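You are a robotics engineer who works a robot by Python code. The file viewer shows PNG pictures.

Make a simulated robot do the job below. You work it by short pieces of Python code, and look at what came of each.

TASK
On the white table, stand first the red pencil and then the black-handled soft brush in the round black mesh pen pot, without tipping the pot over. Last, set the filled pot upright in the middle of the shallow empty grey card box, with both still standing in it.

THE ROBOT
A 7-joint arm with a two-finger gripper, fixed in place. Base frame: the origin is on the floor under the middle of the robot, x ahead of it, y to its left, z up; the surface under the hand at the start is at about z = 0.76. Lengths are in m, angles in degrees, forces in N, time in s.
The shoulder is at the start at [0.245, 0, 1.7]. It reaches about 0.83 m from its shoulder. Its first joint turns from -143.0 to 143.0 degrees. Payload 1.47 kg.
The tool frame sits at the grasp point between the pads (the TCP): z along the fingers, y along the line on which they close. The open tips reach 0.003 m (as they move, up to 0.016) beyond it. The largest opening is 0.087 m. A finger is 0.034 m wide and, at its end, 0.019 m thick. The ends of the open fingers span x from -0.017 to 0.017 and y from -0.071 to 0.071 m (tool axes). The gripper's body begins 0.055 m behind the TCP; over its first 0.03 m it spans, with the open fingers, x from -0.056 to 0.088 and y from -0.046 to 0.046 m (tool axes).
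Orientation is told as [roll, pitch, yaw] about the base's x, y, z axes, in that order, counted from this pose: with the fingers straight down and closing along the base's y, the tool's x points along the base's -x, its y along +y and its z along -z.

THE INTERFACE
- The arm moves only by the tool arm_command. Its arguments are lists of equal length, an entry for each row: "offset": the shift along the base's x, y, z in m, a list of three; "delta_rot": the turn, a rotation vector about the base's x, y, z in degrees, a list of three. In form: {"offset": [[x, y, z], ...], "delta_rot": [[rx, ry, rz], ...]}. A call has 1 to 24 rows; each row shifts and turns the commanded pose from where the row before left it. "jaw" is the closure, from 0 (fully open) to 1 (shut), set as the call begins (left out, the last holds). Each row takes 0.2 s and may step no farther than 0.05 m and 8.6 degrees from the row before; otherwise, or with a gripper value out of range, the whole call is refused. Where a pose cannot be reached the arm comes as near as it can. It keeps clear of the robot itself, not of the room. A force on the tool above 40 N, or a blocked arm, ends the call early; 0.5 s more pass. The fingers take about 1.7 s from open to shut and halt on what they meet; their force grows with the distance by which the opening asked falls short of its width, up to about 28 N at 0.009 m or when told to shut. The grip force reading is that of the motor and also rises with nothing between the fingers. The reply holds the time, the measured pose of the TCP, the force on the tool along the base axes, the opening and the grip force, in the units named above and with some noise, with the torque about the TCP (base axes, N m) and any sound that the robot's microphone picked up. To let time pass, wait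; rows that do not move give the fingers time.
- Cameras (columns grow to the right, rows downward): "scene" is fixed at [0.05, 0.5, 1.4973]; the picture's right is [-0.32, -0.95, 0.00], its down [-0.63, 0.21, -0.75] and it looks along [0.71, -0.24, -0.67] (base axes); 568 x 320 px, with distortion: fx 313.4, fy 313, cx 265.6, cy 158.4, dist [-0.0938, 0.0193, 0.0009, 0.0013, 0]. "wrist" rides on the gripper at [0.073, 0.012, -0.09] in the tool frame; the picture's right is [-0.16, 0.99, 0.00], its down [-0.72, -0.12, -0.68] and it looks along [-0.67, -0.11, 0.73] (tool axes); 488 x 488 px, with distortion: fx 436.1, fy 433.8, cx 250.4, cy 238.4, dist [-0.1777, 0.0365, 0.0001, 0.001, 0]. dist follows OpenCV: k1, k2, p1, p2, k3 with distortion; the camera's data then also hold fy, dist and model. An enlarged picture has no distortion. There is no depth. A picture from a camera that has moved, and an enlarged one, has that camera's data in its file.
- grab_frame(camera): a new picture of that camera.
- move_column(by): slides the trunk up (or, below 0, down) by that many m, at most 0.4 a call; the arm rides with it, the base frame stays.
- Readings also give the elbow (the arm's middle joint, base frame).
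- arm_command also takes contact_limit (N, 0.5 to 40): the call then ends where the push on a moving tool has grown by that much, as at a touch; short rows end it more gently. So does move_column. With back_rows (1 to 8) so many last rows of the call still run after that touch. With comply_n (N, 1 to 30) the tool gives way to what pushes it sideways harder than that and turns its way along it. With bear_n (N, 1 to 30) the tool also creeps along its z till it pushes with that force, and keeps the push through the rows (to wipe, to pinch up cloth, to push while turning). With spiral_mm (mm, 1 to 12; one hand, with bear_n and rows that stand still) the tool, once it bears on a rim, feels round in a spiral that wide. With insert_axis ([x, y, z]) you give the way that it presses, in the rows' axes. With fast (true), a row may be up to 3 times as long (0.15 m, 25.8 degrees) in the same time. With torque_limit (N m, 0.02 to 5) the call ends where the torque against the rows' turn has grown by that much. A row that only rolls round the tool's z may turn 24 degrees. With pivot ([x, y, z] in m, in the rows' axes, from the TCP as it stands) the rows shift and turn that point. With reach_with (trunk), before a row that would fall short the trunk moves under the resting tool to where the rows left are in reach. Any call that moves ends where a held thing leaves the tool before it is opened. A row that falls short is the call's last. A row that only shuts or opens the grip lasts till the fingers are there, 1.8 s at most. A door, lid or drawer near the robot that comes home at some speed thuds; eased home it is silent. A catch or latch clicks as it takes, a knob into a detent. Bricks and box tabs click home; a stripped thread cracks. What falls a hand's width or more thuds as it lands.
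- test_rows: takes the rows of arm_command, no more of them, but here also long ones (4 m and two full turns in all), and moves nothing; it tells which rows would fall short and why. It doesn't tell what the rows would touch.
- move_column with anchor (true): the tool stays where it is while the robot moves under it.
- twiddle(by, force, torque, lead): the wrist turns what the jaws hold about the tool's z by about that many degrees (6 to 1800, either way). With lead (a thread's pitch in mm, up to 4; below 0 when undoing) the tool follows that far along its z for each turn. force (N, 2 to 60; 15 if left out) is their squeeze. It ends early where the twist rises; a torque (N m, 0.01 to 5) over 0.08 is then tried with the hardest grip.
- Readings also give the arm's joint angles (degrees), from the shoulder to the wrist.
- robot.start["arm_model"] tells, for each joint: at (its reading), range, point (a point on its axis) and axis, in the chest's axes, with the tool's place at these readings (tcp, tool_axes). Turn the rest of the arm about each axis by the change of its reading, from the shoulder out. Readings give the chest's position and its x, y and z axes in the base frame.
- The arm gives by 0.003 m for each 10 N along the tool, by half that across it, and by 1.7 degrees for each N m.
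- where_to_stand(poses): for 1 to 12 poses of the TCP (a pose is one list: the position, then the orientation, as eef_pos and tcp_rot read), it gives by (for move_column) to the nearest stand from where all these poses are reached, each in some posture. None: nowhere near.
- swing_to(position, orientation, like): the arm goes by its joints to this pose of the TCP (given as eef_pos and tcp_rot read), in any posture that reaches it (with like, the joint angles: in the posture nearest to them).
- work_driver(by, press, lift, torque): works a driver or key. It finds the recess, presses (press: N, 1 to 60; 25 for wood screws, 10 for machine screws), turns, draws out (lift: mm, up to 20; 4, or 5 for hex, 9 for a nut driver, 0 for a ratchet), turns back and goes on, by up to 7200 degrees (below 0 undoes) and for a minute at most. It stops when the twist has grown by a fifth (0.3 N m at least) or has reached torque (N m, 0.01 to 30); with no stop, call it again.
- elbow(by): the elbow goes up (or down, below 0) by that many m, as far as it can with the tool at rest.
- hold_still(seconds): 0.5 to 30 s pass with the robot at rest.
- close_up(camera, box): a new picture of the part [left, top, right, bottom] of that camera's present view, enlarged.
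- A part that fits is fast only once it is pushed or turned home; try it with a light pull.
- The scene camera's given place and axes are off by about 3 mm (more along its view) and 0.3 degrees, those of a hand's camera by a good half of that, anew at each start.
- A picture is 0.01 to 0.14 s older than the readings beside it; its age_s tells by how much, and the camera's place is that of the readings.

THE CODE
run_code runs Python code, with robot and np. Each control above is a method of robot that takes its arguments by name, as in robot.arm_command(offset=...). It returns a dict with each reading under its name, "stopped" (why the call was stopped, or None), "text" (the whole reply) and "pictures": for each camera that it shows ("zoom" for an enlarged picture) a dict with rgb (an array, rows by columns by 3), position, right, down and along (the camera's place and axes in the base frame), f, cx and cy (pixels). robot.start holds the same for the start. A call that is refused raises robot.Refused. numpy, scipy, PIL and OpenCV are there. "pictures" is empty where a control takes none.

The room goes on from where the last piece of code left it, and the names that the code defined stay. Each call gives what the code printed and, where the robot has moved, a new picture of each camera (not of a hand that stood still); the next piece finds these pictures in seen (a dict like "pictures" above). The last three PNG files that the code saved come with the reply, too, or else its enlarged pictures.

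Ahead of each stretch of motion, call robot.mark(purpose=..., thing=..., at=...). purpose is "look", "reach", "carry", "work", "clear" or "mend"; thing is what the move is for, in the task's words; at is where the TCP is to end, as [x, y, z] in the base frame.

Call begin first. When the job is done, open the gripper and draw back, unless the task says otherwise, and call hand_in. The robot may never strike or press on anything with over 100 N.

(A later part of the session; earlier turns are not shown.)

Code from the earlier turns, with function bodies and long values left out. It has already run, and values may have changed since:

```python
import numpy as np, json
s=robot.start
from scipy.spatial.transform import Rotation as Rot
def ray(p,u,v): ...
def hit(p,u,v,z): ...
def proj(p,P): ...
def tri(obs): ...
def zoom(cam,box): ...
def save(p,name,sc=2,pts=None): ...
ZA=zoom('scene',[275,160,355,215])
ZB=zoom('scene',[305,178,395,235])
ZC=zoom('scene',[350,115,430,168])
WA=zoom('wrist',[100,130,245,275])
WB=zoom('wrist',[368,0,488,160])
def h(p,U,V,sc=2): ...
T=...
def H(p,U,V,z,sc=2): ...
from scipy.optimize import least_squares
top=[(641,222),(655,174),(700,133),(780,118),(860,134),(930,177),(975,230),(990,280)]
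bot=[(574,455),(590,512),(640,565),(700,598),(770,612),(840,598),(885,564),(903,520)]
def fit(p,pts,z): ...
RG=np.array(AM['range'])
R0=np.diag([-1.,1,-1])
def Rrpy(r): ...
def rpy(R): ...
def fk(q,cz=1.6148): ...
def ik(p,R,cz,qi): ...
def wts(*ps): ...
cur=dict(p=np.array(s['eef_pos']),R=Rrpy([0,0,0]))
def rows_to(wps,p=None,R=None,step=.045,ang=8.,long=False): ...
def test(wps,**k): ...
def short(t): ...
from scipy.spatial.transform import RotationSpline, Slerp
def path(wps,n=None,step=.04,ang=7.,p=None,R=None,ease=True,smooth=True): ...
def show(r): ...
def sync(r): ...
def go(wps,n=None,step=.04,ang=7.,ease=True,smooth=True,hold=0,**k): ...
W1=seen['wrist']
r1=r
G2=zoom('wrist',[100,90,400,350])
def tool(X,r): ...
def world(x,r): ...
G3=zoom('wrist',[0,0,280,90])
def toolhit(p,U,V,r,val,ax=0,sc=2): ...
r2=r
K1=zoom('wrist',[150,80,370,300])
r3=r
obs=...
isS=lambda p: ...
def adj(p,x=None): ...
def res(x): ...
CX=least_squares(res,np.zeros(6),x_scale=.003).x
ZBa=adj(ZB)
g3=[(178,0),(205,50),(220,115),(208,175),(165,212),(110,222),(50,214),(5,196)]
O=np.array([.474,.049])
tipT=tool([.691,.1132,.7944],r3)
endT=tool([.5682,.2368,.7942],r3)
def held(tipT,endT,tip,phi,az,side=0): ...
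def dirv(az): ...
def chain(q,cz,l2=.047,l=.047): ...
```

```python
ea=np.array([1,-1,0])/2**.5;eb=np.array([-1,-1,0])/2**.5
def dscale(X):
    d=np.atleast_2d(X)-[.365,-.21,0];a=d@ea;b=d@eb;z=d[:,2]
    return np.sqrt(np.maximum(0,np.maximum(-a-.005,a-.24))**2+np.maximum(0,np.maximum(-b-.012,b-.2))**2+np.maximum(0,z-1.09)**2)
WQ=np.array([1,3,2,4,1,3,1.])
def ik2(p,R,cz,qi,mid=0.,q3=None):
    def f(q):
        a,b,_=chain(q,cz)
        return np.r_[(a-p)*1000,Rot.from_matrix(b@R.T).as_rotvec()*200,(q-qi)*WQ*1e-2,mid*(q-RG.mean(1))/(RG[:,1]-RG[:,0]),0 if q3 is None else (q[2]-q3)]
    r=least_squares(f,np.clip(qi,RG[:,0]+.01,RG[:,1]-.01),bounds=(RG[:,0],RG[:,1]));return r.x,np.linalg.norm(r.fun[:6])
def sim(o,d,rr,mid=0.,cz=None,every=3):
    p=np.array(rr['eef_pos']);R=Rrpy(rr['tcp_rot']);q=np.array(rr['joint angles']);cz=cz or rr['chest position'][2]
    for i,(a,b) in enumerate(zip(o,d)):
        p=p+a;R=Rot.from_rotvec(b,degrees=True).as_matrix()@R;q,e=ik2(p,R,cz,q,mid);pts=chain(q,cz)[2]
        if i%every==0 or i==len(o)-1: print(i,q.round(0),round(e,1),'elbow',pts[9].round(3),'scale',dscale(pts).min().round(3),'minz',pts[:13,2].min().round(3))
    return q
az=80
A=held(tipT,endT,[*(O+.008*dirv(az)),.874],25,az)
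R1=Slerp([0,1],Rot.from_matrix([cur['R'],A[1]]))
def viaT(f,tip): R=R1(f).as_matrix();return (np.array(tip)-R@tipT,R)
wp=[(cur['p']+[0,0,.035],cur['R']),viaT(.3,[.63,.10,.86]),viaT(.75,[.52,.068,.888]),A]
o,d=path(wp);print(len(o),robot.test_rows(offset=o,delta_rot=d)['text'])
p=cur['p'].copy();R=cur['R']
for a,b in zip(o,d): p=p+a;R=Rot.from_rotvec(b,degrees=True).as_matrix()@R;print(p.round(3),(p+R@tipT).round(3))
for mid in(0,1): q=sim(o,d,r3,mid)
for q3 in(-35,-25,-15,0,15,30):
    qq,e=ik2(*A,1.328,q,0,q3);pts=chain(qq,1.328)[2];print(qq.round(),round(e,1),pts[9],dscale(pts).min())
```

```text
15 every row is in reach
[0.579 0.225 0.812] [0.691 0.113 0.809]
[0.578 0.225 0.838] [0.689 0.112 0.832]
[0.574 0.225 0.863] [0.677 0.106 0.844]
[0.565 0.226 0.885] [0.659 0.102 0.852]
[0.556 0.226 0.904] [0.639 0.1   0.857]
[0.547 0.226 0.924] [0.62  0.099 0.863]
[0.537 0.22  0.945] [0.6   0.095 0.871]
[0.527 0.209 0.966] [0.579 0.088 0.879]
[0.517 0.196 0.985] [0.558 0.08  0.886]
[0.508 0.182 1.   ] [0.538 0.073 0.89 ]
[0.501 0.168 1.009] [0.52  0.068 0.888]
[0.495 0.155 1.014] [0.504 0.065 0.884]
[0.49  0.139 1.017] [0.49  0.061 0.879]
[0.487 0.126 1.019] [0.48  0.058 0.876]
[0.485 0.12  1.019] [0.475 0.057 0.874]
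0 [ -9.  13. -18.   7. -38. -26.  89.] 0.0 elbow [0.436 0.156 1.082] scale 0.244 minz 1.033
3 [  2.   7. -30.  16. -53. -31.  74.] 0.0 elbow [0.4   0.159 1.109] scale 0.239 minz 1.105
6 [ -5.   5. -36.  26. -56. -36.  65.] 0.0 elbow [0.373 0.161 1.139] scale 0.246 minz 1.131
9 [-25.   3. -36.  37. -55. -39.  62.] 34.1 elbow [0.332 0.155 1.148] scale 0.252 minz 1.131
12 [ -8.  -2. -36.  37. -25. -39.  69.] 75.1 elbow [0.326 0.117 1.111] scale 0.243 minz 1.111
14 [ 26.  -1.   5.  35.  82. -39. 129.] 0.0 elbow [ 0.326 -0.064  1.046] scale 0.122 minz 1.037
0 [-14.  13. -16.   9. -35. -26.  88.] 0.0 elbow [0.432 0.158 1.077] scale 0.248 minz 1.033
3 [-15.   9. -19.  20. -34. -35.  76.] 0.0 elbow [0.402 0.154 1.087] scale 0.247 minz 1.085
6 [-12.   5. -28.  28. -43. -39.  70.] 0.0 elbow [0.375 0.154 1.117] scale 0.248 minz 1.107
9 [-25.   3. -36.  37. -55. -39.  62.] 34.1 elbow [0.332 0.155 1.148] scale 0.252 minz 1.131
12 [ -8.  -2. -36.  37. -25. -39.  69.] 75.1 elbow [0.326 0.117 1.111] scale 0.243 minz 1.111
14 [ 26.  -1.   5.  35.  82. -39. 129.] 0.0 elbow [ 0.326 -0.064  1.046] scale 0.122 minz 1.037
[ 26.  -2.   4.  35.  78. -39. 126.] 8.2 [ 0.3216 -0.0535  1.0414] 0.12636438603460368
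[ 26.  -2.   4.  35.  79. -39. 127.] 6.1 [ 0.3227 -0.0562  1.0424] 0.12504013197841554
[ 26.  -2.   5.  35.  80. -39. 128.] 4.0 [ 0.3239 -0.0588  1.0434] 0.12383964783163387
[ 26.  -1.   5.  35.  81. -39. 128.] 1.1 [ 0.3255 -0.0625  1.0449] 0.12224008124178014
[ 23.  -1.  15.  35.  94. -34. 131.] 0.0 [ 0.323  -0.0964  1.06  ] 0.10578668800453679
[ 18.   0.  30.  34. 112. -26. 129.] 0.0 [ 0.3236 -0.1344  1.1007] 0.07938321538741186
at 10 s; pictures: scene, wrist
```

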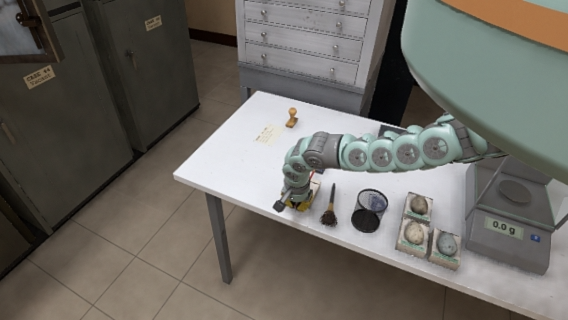

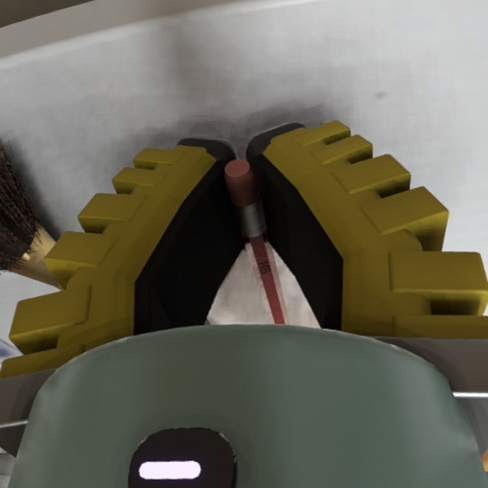

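```python
def family(P_,cz,seed):
    out=[]
    for q3 in range(-35,36,10):
        qq,e=ik2(*P_,cz,np.array(seed,float),0,q3);pts=chain(qq,cz)[2]
        if e<.5: out.append((int(qq[2]),int(qq[3]),int(qq[5]),round(float(dscale(pts).min()),3)))
    return out
seed=[25,0,10,25,80,-30,120]
for up in(0,.04,.06,.08):
  cz=1.328+up
  for az in(80,95):
    A=held(tipT,endT,[*(O+.008*dirv(az)),.874],25,az);B=held(tipT,endT,[*(O-.024*dirv(az)),.763],30,az)
    print(up,az,'A',family(A,cz,seed),'\n      B',family(B,cz,seed))
  print('  brush',family((np.array([.565,.113,.772]),Rrpy([0,-5,-34])),cz,[0,12,-10,5,-20,-20,60]))
  print('  brushrel',family((np.array([.462,.062,.875]),Rrpy([0,65,-75])),cz,seed))
```

```text
0 80 A [(5, 35, -38, 0.122), (14, 34, -33, 0.106), (24, 34, -28, 0.088), (34, 34, -23, 0.077)] 
      B [(5, 29, -35, 0.126), (14, 28, -30, 0.115), (24, 27, -24, 0.096), (34, 26, -18, 0.08)]
0 95 A [(14, 32, -37, 0.098), (24, 31, -31, 0.074), (34, 31, -27, 0.066)] 
      B [(5, 28, -38, 0.123), (14, 27, -34, 0.108), (24, 25, -28, 0.09), (34, 23, -23, 0.069)]
  brush [(-32, 3, -20, 0.259), (-24, 11, -23, 0.231), (-14, 15, -26, 0.232), (-5, 17, -28, 0.236), (4, 17, -28, 0.228), (14, 15, -27, 0.214), (24, 12, -24, 0.211), (33, 3, -20, 0.209)]
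  brushrel [(14, 15, -38, 0.08), (24, 12, -35, 0.076)]
0.04 80 A [(5, 33, -37, 0.13), (14, 32, -32, 0.115), (24, 32, -26, 0.101), (34, 31, -21, 0.094)] 
      B [(-35, 26, -38, 0.168), (-4, 27, -37, 0.145), (5, 26, -33, 0.129), (14, 25, -27, 0.117), (24, 24, -21, 0.097), (34, 21, -15, 0.076)]
0.04 95 A [(14, 30, -36, 0.107), (24, 29, -30, 0.087), (34, 28, -26, 0.085)] 
      B [(5, 25, -36, 0.128), (14, 23, -31, 0.111), (24, 21, -26, 0.092), (34, 18, -20, 0.075)]
  brush [(-14, 8, -20, 0.236), (-5, 11, -22, 0.241), (4, 11, -22, 0.24), (14, 8, -21, 0.244)]
  brushrel [(-24, 7, -38, 0.12), (5, 13, -38, 0.097), (14, 10, -36, 0.093), (24, 4, -35, 0.103)]
0.06 80 A [(5, 32, -36, 0.134), (14, 31, -31, 0.12), (24, 30, -25, 0.106), (34, 29, -20, 0.103)] 
      B [(-34, 23, -37, 0.168), (-4, 26, -36, 0.145), (5, 25, -31, 0.13), (14, 23, -26, 0.118), (24, 21, -20, 0.096), (34, 19, -12, 0.079)]
0.06 95 A [(14, 29, -35, 0.111), (24, 28, -30, 0.094), (34, 27, -25, 0.095)] 
      B [(-3, 24, -38, 0.141), (5, 23, -35, 0.13), (14, 21, -30, 0.113), (24, 19, -25, 0.093), (34, 15, -17, 0.085)]
  brush [(-5, 6, -18, 0.249), (4, 6, -18, 0.257)]
  brushrel [(-14, 6, -36, 0.11), (-4, 10, -38, 0.108), (5, 9, -37, 0.103), (14, 6, -35, 0.106)]
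0.08 80 A [(5, 31, -35, 0.138), (14, 30, -30, 0.124), (24, 29, -24, 0.112), (34, 28, -19, 0.112)] 
      B [(-34, 20, -34, 0.168), (-24, 23, -37, 0.165), (-14, 24, -37, 0.159), (-4, 24, -34, 0.146), (5, 23, -30, 0.131), (14, 21, -24, 0.119), (24, 19, -18, 0.097)]
0.08 95 A [(6, 29, -38, 0.132), (14, 28, -34, 0.117), (24, 27, -29, 0.102), (34, 25, -24, 0.106)] 
      B [(-34, 17, -34, 0.179), (-4, 22, -37, 0.145), (5, 21, -34, 0.132), (14, 19, -29, 0.115), (24, 17, -23, 0.097)]
  brush []
  brushrel [(4, 1, -32, 0.115)]
at 10 s; pictures: none, as the robot has not moved
```

```python
az=80
A=held(tipT,endT,[*(O+.008*dirv(az)),.874],25,az);B=held(tipT,endT,[*(O-.024*dirv(az)),.763],30,az)
robot.mark(purpose='carry',thing='red pencil',at=B[0].round(3).tolist())
r=robot.move_column(by=.04);show(r);sync(r)
R1=Slerp([0,1],Rot.from_matrix([cur['R'],A[1]]))
wp=[viaT(.3,[.62,.09,.865]),viaT(.75,[.515,.062,.888]),A]
r=go(wp);r4=r
K=zoom('scene',[290,100,430,240]);save(K,'a.png',pts=[world(tipT,r),world(endT,r)]);K4=K
```

```text
{'stopped': None, 'time_s': 11.0, 'eef_pos': [0.5784, 0.225, 0.8356], 'tcp_rot': [0.2, -10.1, -45.7], 'ft_force': [0.7, 0.2, 0.1], 'moment': [-0.02, 0.0, 0.01], 'finger_gap': 0.0029, 'grip_force': 26.8, 'joint angles': [-12.6, 14.5, -15.8, 5.6, -34.3, -24.0, 92.0], 'elbow': [0.4432, 0.1587, 1.1165], 'chest position': [0.0001, 0.0008, 1.3662]}
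{'stopped': None, 'time_s': 17.8, 'eef_pos': [0.484, 0.1199, 1.0182], 'tcp_rot': [-0.3, 54.8, -100.4], 'ft_force': [-0.4, -0.1, -0.1], 'moment': [0.0, 0.02, 0.01], 'finger_gap': 0.0029, 'grip_force': 26.5, 'joint angles': [15.5, -2.0, 23.7, 32.6, 99.7, -27.7, 121.8], 'elbow': [0.3123, -0.1203, 1.1013], 'chest position': [0.0001, -0.0001, 1.3658]}
  > joints allow a turn about the tool's z of: [50.0, -290.0]
2.21 times; it has an f, cx and cy of its own
at 18 s; pictures: scene, wrist, a.png
```

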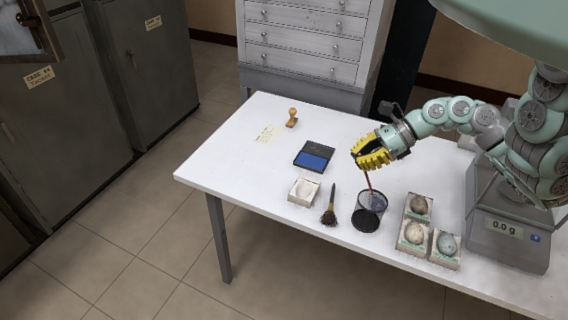

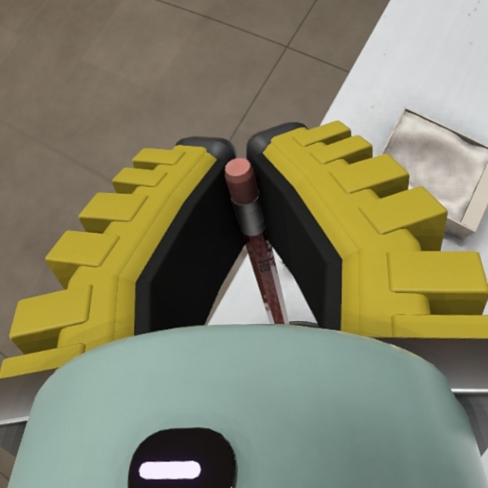

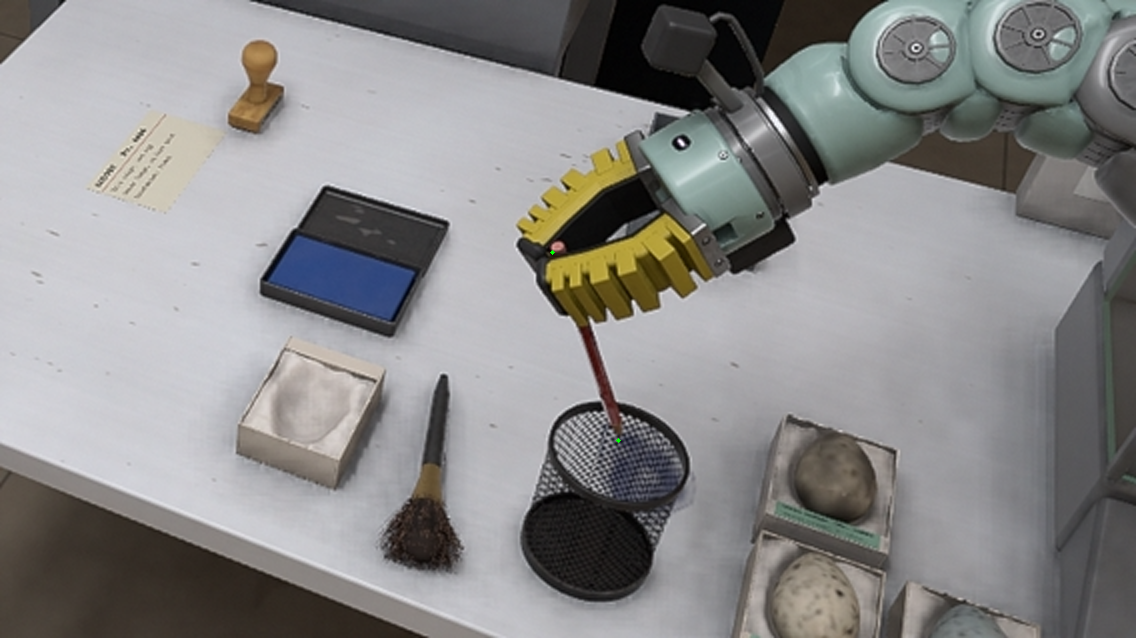

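```python
sync(r4)
B=held(tipT,endT,[*(O-.026*dirv(az)+[.003,0]),.7625],31.5,az)
M=held(tipT,endT,[*(O-.010*dirv(az)+[.002,0]),.815],27,az)
o,d=path([M,B],step=.025);q=sim(o,d,r4)
r=go([M,B],step=.025);r5=r
K=adj(zoom('scene',[325,155,415,240]));save(K,'a.png',pts=[world(tipT,r),world(endT,r)])
```

```text
0 [ 15.  -2.  24.  32.  99. -28. 120.] 0.0 elbow [ 0.308 -0.113  1.1  ] scale 0.101 minz 1.1
3 [  6.  -3.  21.  28.  92. -27. 108.] 0.0 elbow [ 0.302 -0.105  1.078] scale 0.103 minz 1.078
6 [ -1.  -3.  19.  25.  85. -25. 101.] 0.0 elbow [ 0.304 -0.095  1.063] scale 0.111 minz 1.046
{'stopped': None, 'time_s': 19.6, 'eef_pos': [0.4846, 0.1019, 0.8995], 'tcp_rot': [-0.8, 48.2, -100.9], 'ft_force': [0.4, -0.7, -0.7], 'moment': [0.01, 0.01, 0.02], 'finger_gap': 0.0029, 'grip_force': 26.2, 'joint angles': [-3.2, -3.7, 20.8, 25.2, 87.7, -24.3, 102.3], 'elbow': [0.3068, -0.0991, 1.0669], 'chest position': [-0.0001, -0.0003, 1.365]}
  > joints allow a turn about the tool's z of: [70.0, -270.0]
3.66 times; it has an f, cx and cy of its own
at 20 s; pictures: scene, wrist, a.png
```

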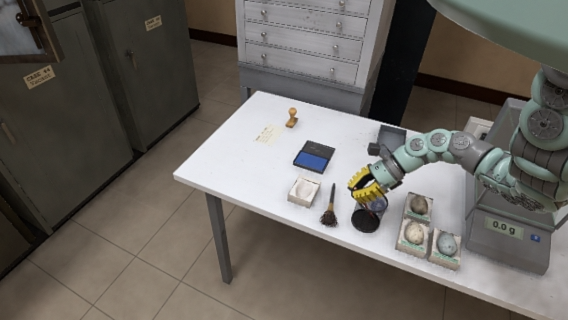

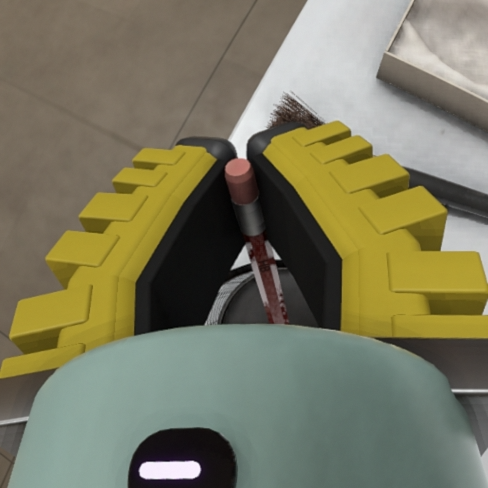

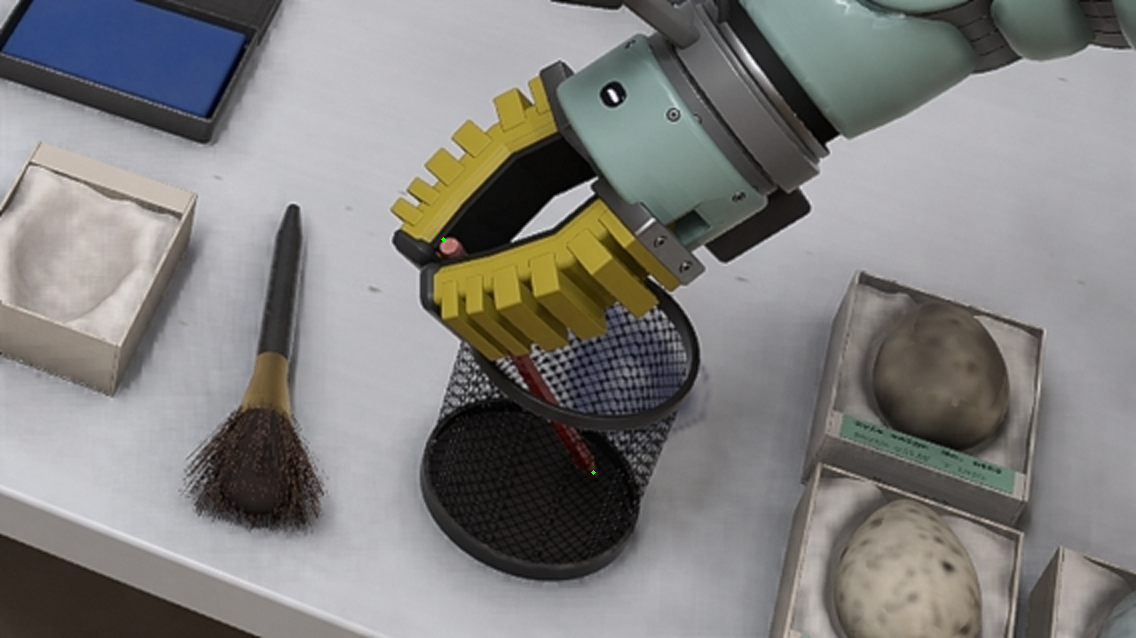

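```python
robot.mark(purpose='clear',thing='red pencil',at=[.49,.10,.95])
r=robot.arm_command(offset=[[0,0,0]],delta_rot=[[0,0,0]],jaw=.70);show(r);r6=r
K6=adj(zoom('scene',[325,155,415,240]));save(K6,'a.png')
K7=zoom('wrist',[130,90,390,350]);save(K7,'b.png')
for n,pp in(('L',[(127,150),(85,170),(68,192),(43,228),(20,278)]),('R',[(362,118),(408,130),(425,152),(452,192),(480,228)])):
    print(n,[toolhit(W1,U,V,r1,.016,sc=1).round(4).tolist() for U,V in pp])
W5=seen['wrist']
for n,pp in(('L',[(178,142),(133,160),(112,182),(79,215),(46,260)]),('R',[(305,126),(350,132),(372,152),(410,178),(447,212)])):
    print(n,[toolhit(W5,U,V,r5,.016,sc=1).round(4).tolist() for U,V in pp])
```

```text
{'stopped': None, 'time_s': 20.3, 'eef_pos': [0.4848, 0.1019, 0.8996], 'tcp_rot': [-0.8, 48.2, -100.9], 'ft_force': [-0.3, -0.6, 0.9], 'moment': [0.05, -0.01, 0.0], 'finger_gap': 0.0276, 'grip_force': 4.3, 'joint angles': [-3.2, -3.7, 20.8, 25.2, 87.7, -24.3, 102.3], 'elbow': [0.3068, -0.0991, 1.0669], 'chest position': [-0.0001, -0.0003, 1.365]}
  > mean force: [0.28, 0.15, 0.14]
  > joints allow a turn about the tool's z of: [70.0, -270.0]
3.66 times; it has an f, cx and cy of its own
1.80 times; it has an f, cx and cy of its own
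L [[0.016, -0.0305, 0.0147], [0.016, -0.0412, 0.0076], [0.016, -0.0431, -0.002], [0.016, -0.0451, -0.0156], [0.016, -0.0446, -0.0315]]
R [[0.016, 0.0339, 0.0139], [0.016, 0.0436, 0.0052], [0.016, 0.0447, -0.0053], [0.016, 0.0456, -0.0207], [0.016, 0.047, -0.032]]
L [[0.016, -0.0173, 0.0165], [0.016, -0.0293, 0.0105], [0.016, -0.0331, 0.0011], [0.016, -0.0386, -0.0111], [0.016, -0.0422, -0.0258]]
R [[0.016, 0.0179, 0.0151], [0.016, 0.0289, 0.009], [0.016, 0.0323, -0.0015], [0.016, 0.0381, -0.0135], [0.016, 0.0421, -0.0258]]
at 20 s; pictures: scene, wrist, a.png, b.png
```

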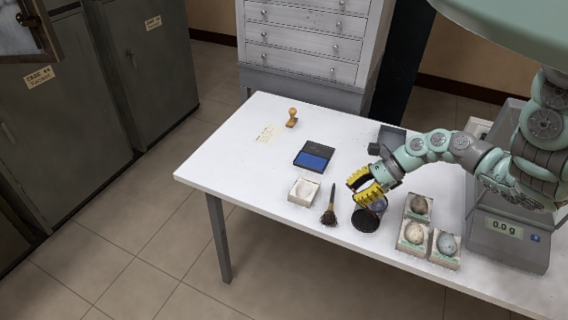

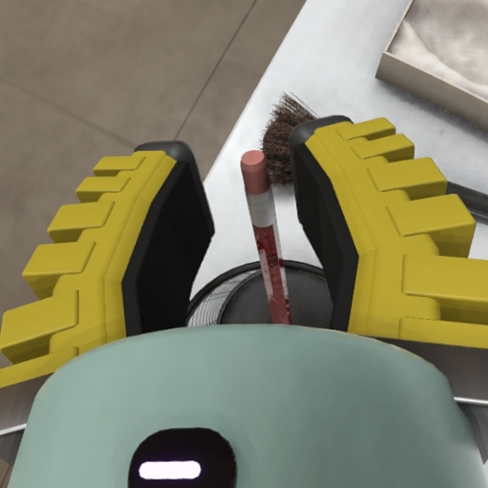

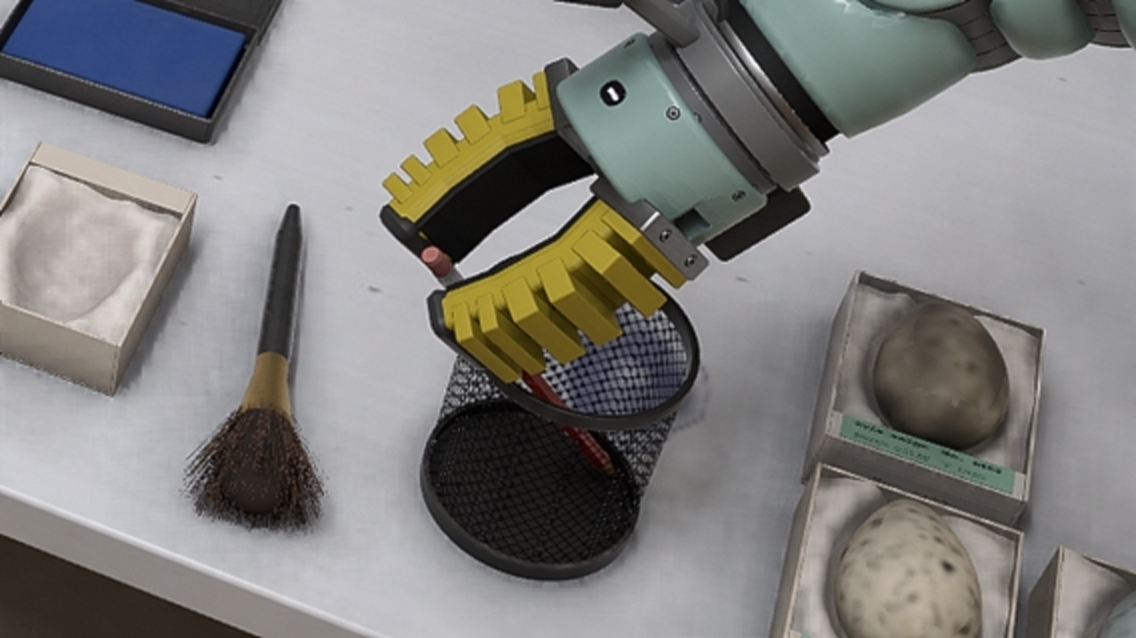

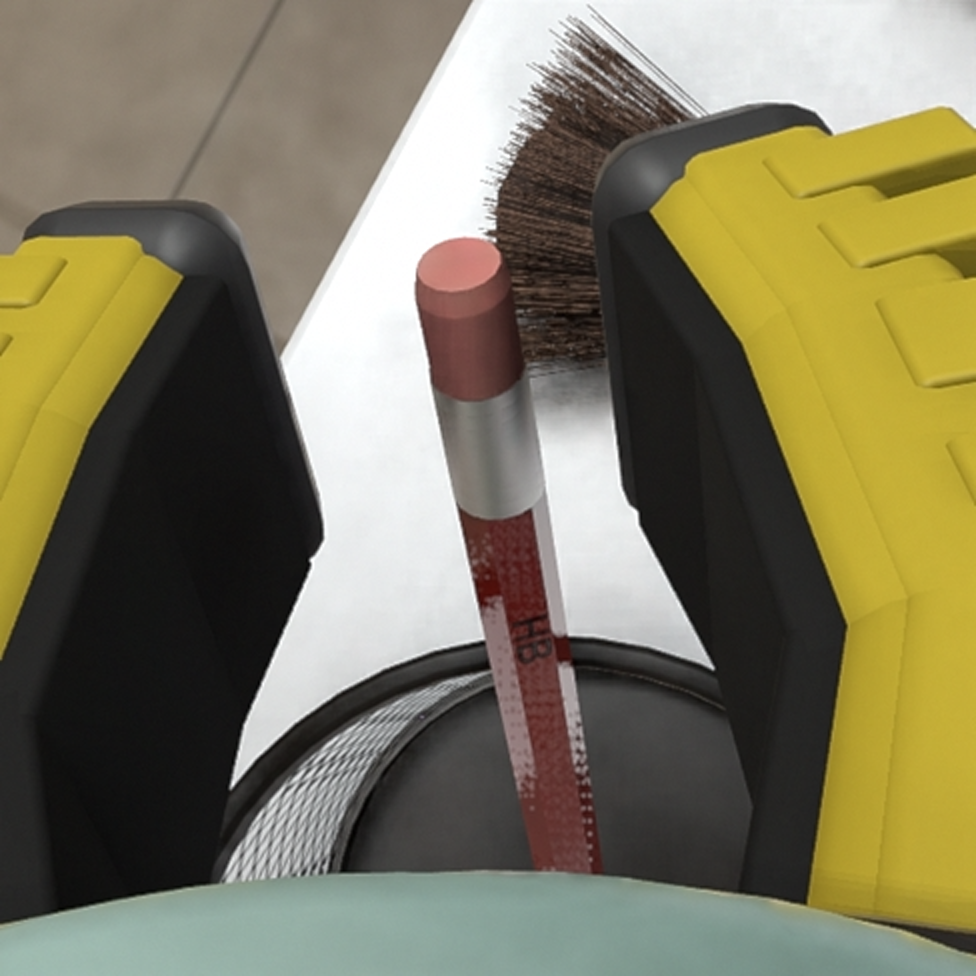

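```python
PE,e=tri([h(K6,431,256),h(K7,458,264)]);print(PE,e)
PTp=H(K6,612,474,.761);print(PTp,np.linalg.norm(PE-PTp))
def grip_cloud(gap):
    pts=[];g=gap/2
    prof_in=[(g,.008),(g+.003,.015),(g+.004,-.011),(max(.019,g+.004),-.035),(.018,-.055)]
    prof_out=[(g+.016,.016),(g+.027,.009),(g+.030,-.003),(max(.039,g+.030),-.017),(max(.043,g+.03),-.03),(.047,-.055),(.047,-.07)]
    for pr in(prof_in,prof_out):
        for (y0,z0),(y1,z1) in zip(pr[:-1],pr[1:]):
            for t in np.linspace(0,1,5):
                for x in np.linspace(-.017,.017,7):
                    for sg in(-1,1): pts.append([x,sg*(y0+t*(y1-y0)),z0+t*(z1-z0)])
    for t in np.linspace(0,1,5):
        for x in np.linspace(-.017,.017,7):
            for sg in(-1,1): pts.append([x,sg*(g+.003+t*.013),.016])
    nf=len(pts)
    for z,rad in((-.055,.02),(-.055,.034),(-.07,.034),(-.085,.039),(-.1,.039),(-.115,.039),(-.13,.036),(-.15,.036),(-.18,.038)):
        for a in np.linspace(0,2*np.pi,36): pts.append([rad*np.cos(a),rad*np.sin(a),z])
    for x in np.linspace(-.056,-.035,4):
        for y in np.linspace(-.022,.022,6):
            for z in np.linspace(-.115,-.07,6): pts.append([x,y,z])
    for x in np.linspace(.055,.1,6):
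        for y in np.linspace(-.006,.03,5):
            for z in np.linspace(-.125,-.08,6): pts.append([x,y,z])
    return np.array(pts)
def dseg(X,a,b):
    d=b-a;t=np.clip((X-a)@d/(d@d),0,1);return np.linalg.norm(X-a-t[:,None]*d,axis=1)
def dpot(X,O_=None,z0=.7575):
    O_=O if O_ is None else O_
    r=np.linalg.norm(X[:,:2]-O_,axis=1);return np.hypot(np.maximum(0,np.abs(r-.0398)-.0018),np.maximum(0,X[:,2]-z0-.0945))
def dcard(X):
    d=X-[.5697,.1834,0];a=d@ea;b=-(d@eb);return np.sqrt(np.maximum(0,np.maximum(-a,a-.094))**2+np.maximum(0,np.maximum(-b,b-.073))**2+np.maximum(0,X[:,2]-.79)**2)
def check(o,d,gap,fs,p=None,R=None):
    p=cur['p'].copy() if p is None else p.copy();R=cur['R'] if R is None else R;Cc=grip_cloud(gap)
    for i,(a,b) in enumerate(zip(o,d)):
        m=[]
        for k in range(2):
            p=p+np.array(a)/2;R=Rot.from_rotvec(np.array(b)/2,degrees=True).as_matrix()@R;X=p+Cc@R.T;m.append([f(X).min() for f in fs])
        print(i,p.round(3),rpy(R).round(0),np.min(m,0).round(3))
sync(r6)
BE=np.array([.637,.0663,.7627]);bax=np.array([.5555,.1197,.7722])-BE;bax/=np.linalg.norm(bax)
Gb=BE+.106*bax;Rb=Rrpy([0,-4,-33.2]);print(Gb)
Rm=Slerp([0,1],Rot.from_matrix([cur['R'],Rb]))
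wp=[(cur['p']+[.002,-.004,.038],cur['R']),([.525,.112,.945],Rm(.6).as_matrix()),([.553,.123,.90],Rb),([*Gb[:2],.815],Rb)]
o,d=path(wp);print(robot.test_rows(offset=o,delta_rot=d)['text'])
check(o,d,.028,[lambda X:dseg(X,PTp,PE)-.004,dpot,dcard])
check([[0,0,-.038]],[[0,0,0]],.028,[lambda X:dseg(X,PTp,PE)-.004,dpot,dcard],np.array([*Gb[:2],.815]),Rb)
q=sim(o,d,r6)
```

```text
[0.4896 0.1153 0.9028] [0.001, 0.001]
[0.4692 0.0149 0.761 ] 0.1749223183843998
[0.5488 0.1241 0.773 ]
every row is in reach
0 [0.485 0.1   0.917] [  -1.   48. -101.] [0.01  0.036 0.138]
1 [0.487 0.098 0.938] [  -0.   48. -100.] [0.017 0.054 0.152]
2 [0.491 0.099 0.94 ] [  3.  44. -92.] [0.022 0.064 0.16 ]
3 [0.495 0.1   0.942] [  5.  40. -86.] [0.021 0.065 0.159]
4 [0.5   0.102 0.943] [  7.  35. -79.] [0.021 0.065 0.158]
5 [0.506 0.104 0.944] [  8.  31. -74.] [0.021 0.066 0.156]
6 [0.512 0.107 0.945] [  8.  26. -68.] [0.021 0.067 0.153]
7 [0.519 0.109 0.945] [  8.  22. -63.] [0.022 0.068 0.151]
8 [0.524 0.112 0.945] [  8.  17. -58.] [0.022 0.069 0.149]
9 [0.531 0.114 0.943] [  7.  13. -53.] [0.022 0.07  0.145]
10 [0.538 0.117 0.937] [  6.   8. -48.] [0.019 0.068 0.137]
11 [0.546 0.12  0.927] [  4.   4. -43.] [0.019 0.065 0.126]
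12 [0.551 0.122 0.914] [  2.  -0. -38.] [0.021 0.056 0.112]
13 [0.553 0.123 0.899] [  0.  -4. -33.] [0.024 0.044 0.096]
14 [0.552 0.124 0.867] [  0.  -4. -33.] [0.022 0.024 0.066]
15 [0.55  0.124 0.832] [  0.  -4. -33.] [0.017 0.019 0.035]
16 [0.549 0.124 0.815] [  0.  -4. -33.] [0.014 0.017 0.022]
0 [0.549 0.124 0.777] [  0.  -4. -33.] [0.013 0.015 0.01 ]
0 [ -0.  -4.  22.  26.  90. -25. 106.] 0.0 elbow [ 0.306 -0.106  1.075] scale 0.102 minz 1.063
3 [ -3.  -1.  26.  28.  89. -27. 109.] 0.0 elbow [ 0.342 -0.11   1.102] scale 0.093 minz 1.102
6 [-15.   1.  29.  28.  84. -30. 107.] 0.0 elbow [ 0.391 -0.09   1.124] scale 0.109 minz 1.124
9 [-28.   3.  31.  27.  76. -32. 100.] 0.0 elbow [ 0.425 -0.055  1.141] scale 0.137 minz 1.138
12 [-46.   3.  30.  23.  61. -33.  87.] 0.0 elbow [ 0.439 -0.006  1.134] scale 0.172 minz 1.134
15 [-58.   3.  24.  17.  43. -28.  76.] 0.0 elbow [0.422 0.028 1.089] scale 0.197 minz 1.055
16 [-59.   4.  22.  16.  40. -27.  74.] 0.0 elbow [0.419 0.035 1.08 ] scale 0.204 minz 1.038
at 20 s; pictures: scene, wrist
```

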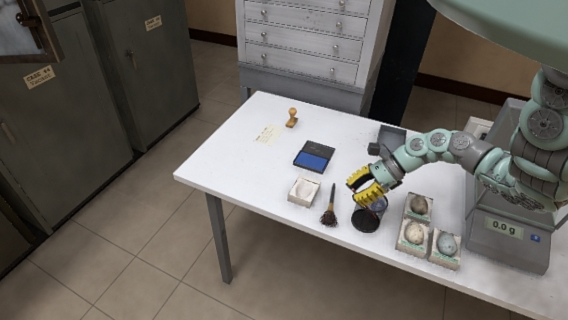

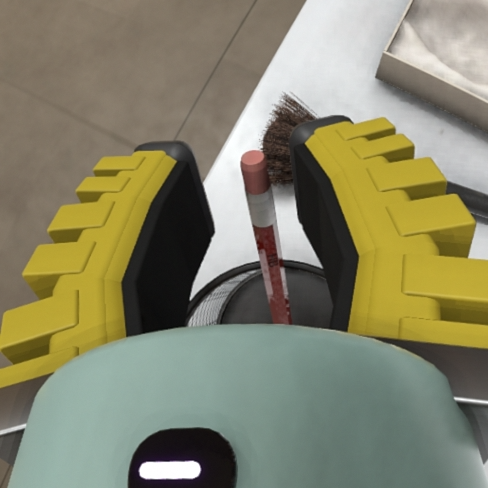

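```python
o,d=path(wp)
robot.mark(purpose='reach',thing='black-handled soft brush',at=[.549,.124,.777])
r=go(wp);r7=r
K8=zoom('wrist',[110,30,400,320]);save(K8,'a.png',pts=[BE+t*bax for t in(0,.05,.098,.106,.128,.18)])
K9=adj(zoom('scene',[300,155,400,240]));save(K9,'b.png',pts=[PE,PTp])
```

```text
{'stopped': None, 'time_s': 24.4, 'eef_pos': [0.5504, 0.1283, 0.8146], 'tcp_rot': [0.0, -3.9, -33.1], 'ft_force': [0.6, 0.1, -0.1], 'moment': [-0.05, -0.01, -0.02], 'finger_gap': 0.0276, 'grip_force': 4.7, 'joint angles': [-63.8, 3.5, 23.7, 14.5, 43.6, -25.9, 74.4], 'elbow': [0.4221, 0.0377, 1.0846], 'chest position': [-0.0001, -0.0003, 1.3655]}
  > joints allow a turn about the tool's z of: [100.0, -240.0]
1.58 times; it has an f, cx and cy of its own
3.67 times; it has an f, cx and cy of its own
at 24 s; pictures: scene, wrist, a.png, b.png
```

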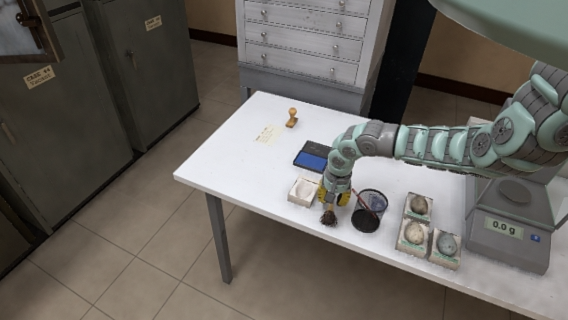

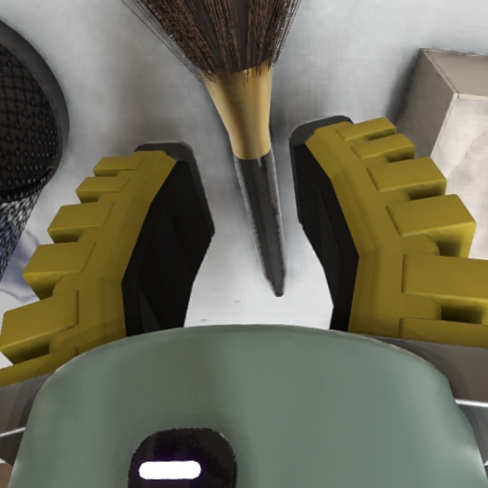

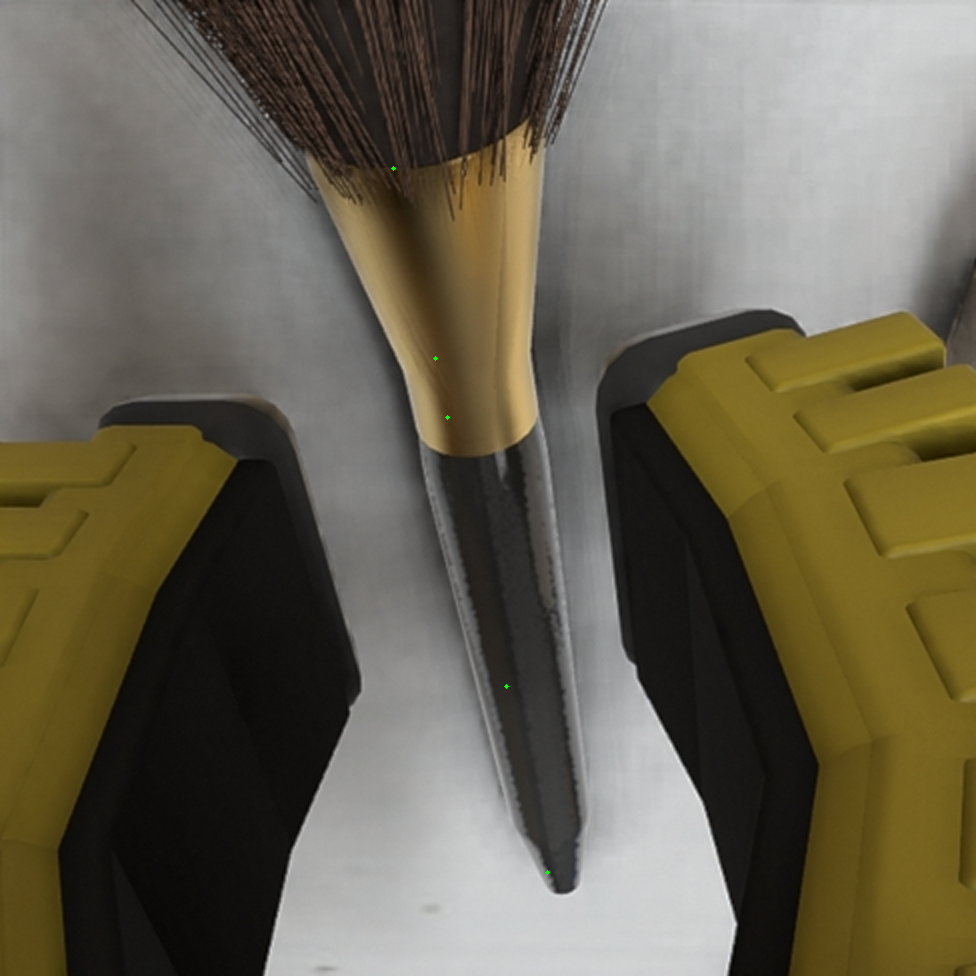

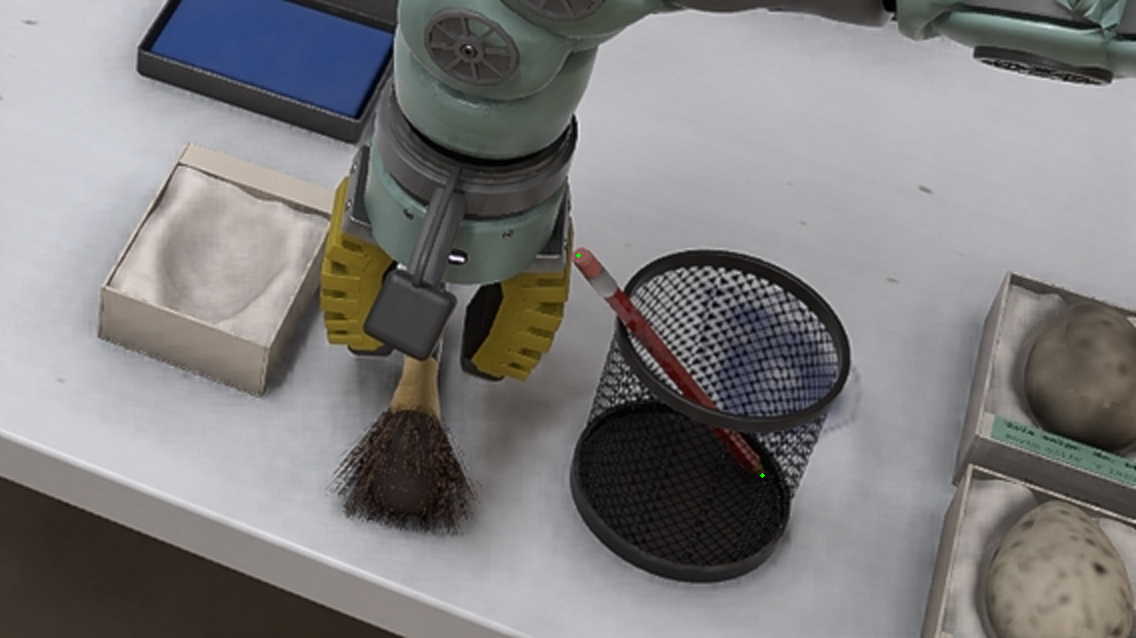

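```python
W7=seen['wrist']
K10=zoom('wrist',[368,20,488,140]);save(K10,'a.png',pts=[[.5697,.1834,.758],[.5699,.1838,.7895]])
o_=[((.637,.0663,.7627),h(K8,564,884)),((.5555,.1197,.7722),h(K8,478,425)),((.6331,.0403,.7572),h(K8,431,908)),((.6335,.0125,.7575),h(K8,325,969))]
print(proj(K8,[x for x,_ in o_])*2)
for X,ob in o_: print(hit(*ob,X[2])-X)
print(H(K8,420,432,.7722),H(K8,538,415,.7722),H(K8,305,152,.775),H(K8,545,128,.775))
```

```text
3.38 times; it has an f, cx and cy of its own
[[546.7595 871.0907]
 [447.004  417.1492]
 [417.7143 896.3274]
 [311.1796 958.2894]]
[ 0.0046 -0.0002  0.    ]
[0.003  0.0018 0.    ]
[ 0.004  -0.0007  0.    ]
[ 0.0041 -0.0007  0.    ]
[0.5548 0.1162 0.7722] [0.562  0.1272 0.7722] [0.524  0.1312 0.775 ] [0.5371 0.1489 0.775 ]
at 24 s; pictures: a.png
```

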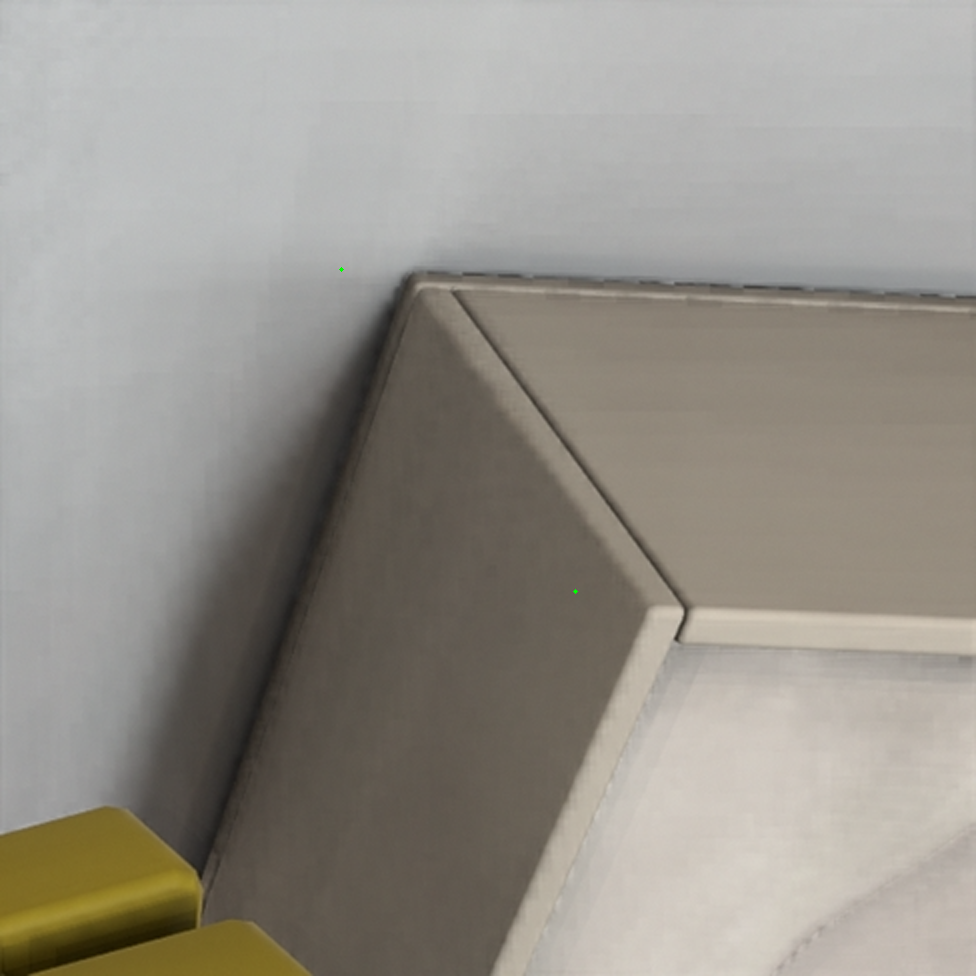

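```python
g=robot.grab_frame(camera='wrist');print(g['text'],g['pictures']['wrist']['position'],W7['position'],K8['position'],K10['position'])
o_+=[((.5697,.1834,.758),h(K10,412,273)),((.5699,.1838,.7895),h(K10,650,606))]
def camoff(o_):
    A=np.zeros((3,3));b=np.zeros(3)
    for X,ob in o_:
        a,d=ray(*ob);M=np.eye(3)-np.outer(d,d);A+=M;b+=M@(np.array(X)-a)
    t=np.linalg.solve(A,b)
    return t,[round(float(np.linalg.norm(np.cross(ray(*ob)[1],np.array(X)-ray(*ob)[0]-t))),4) for X,ob in o_]
print(camoff(o_), cur['p'])
print(chain(r7['joint angles'],r7['chest position'][2])[0])
```

```text
taken [0.4914 0.18   0.8988] [0.4914 0.18   0.8988] [0.4914 0.18   0.8988] [0.4914 0.18   0.8988]
(array([-0.0013, -0.0022, -0.0025]), [0.0004, 0.0008, 0.0003, 0.0001, 0.0003, 0.0006]) [0.5488 0.1241 0.815 ]
[0.5496 0.1241 0.8131]
at 24 s; pictures: none, as the robot has not moved
```

```python
true7=np.array(r7['eef_pos'])+camoff(o_)[0]
Gb=BE+.102*bax;tg=np.array([Gb[0],Gb[1],.7767]);dl=tg-true7;print(dl)
r=go([(cur['p']+[dl[0],dl[1],-.015],Rb),(cur['p']+dl,Rb)],n=4,contact_limit=5);r8=r
K11=zoom('wrist',[110,60,400,350]);save(K11,'a.png',pts=[BE+t*bax for t in(0,.05,.098,.106,.128)])
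if not r['stopped']:
    print(toolhit(K11,488,488,r,0.0))
```

```text
[ 0.003  -0.0041 -0.0354]
{'stopped': None, 'time_s': 26.3, 'eef_pos': [0.5516, 0.1197, 0.78], 'tcp_rot': [-0.2, -4.0, -32.9], 'ft_force': [-0.1, -0.4, 0.0], 'moment': [0.02, -0.02, 0.0], 'finger_gap': 0.0276, 'grip_force': 4.6, 'joint angles': [-66.3, 5.8, 21.1, 9.4, 39.9, -22.1, 65.9], 'elbow': [0.4196, 0.06, 1.0724], 'chest position': [-0.0001, -0.0003, 1.3655]}
  > joints allow a turn about the tool's z of: [140.0, -230.0]
1.60 times; it has an f, cx and cy of its own
[0.     0.0031 0.0061]
at 26 s; pictures: scene, wrist, a.png
```

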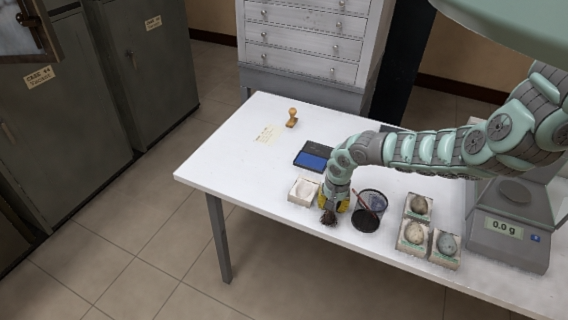

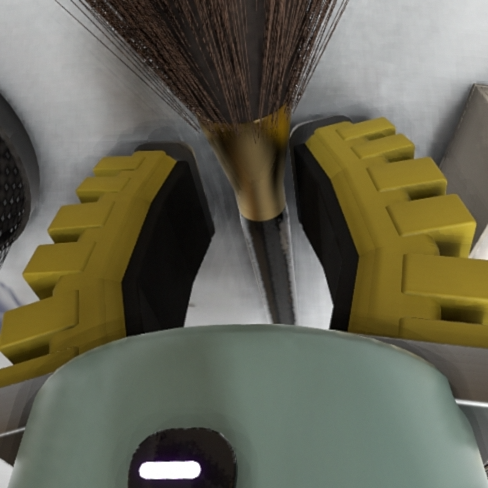

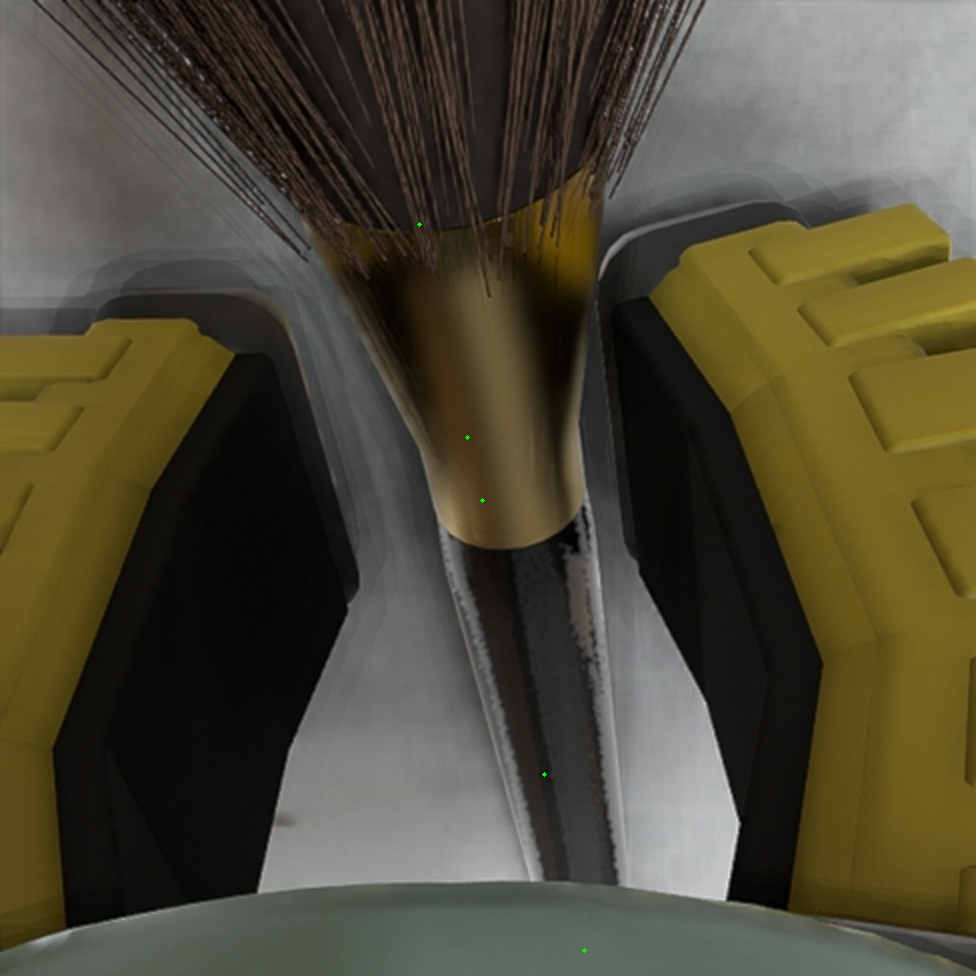

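```python
def by_width(p,a,b,w,r):
    o,d1=ray(*h(p,*a));_,d2=ray(*h(p,*b));ang=np.arccos(d1@d2);d=(d1+d2)/np.linalg.norm(d1+d2);return tool(o+d*w/2/np.sin(ang/2),r)
print(by_width(K11,(440,525),(587,503),.013,r8),by_width(K8,(420,432),(538,415),.013,r7))
print(by_width(K11,(303,213),(603,166),.022,r8),by_width(K8,(305,152),(545,128),.022,r7))
print(tri([h(K11,513,514),h(K8,479,424)]), tool(Gb,r8))
print(chain(r8['joint angles'],r8['chest position'][2])[0])
```

```text
[-0.0029  0.0049  0.0058] [-0.0067 -0.001   0.0418]
[0.0278 0.0049 0.0058] [ 0.0256 -0.001   0.0382]
(array([0.5567, 0.1227, 0.7751]), [0.0004, 0.0004]) [0.0013 0.0022 0.0073]
[0.5519 0.1206 0.7795]
at 26 s; pictures: none, as the robot has not moved
```

```python
dl=Rb[:,1]*.004+[0,0,-.002]
r=robot.arm_command(offset=[dl.tolist(),[0,0,0],[0,0,0],[0,0,0]],delta_rot=[[0,0,0]]*4,jaw=1);show(r);cur['p']=cur['p']+dl;r9=r
K12=zoom('wrist',[110,60,400,350]);save(K12,'a.png')
K13=adj(zoom('scene',[300,155,400,240]));save(K13,'b.png',pts=[PE,PTp])
```

```text
{'stopped': None, 'time_s': 27.6, 'eef_pos': [0.556, 0.1246, 0.78], 'tcp_rot': [-0.1, -4.1, -33.1], 'ft_force': [-0.8, -0.5, 5.1], 'moment': [0.01, 0.05, -0.02], 'finger_gap': 0.0106, 'grip_force': 29.7, 'joint angles': [-66.6, 6.5, 20.9, 8.6, 39.1, -21.8, 64.6], 'elbow': [0.4215, 0.0635, 1.0765], 'chest position': [0.0003, -0.0001, 1.3653]}
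  > mean force: [-0.45, 0.08, 1.2]
  > joints allow a turn about the tool's z of: [130.0, -230.0]
1.60 times; it has an f, cx and cy of its own
3.67 times; it has an f, cx and cy of its own
at 28 s; pictures: scene, wrist, a.png, b.png
```

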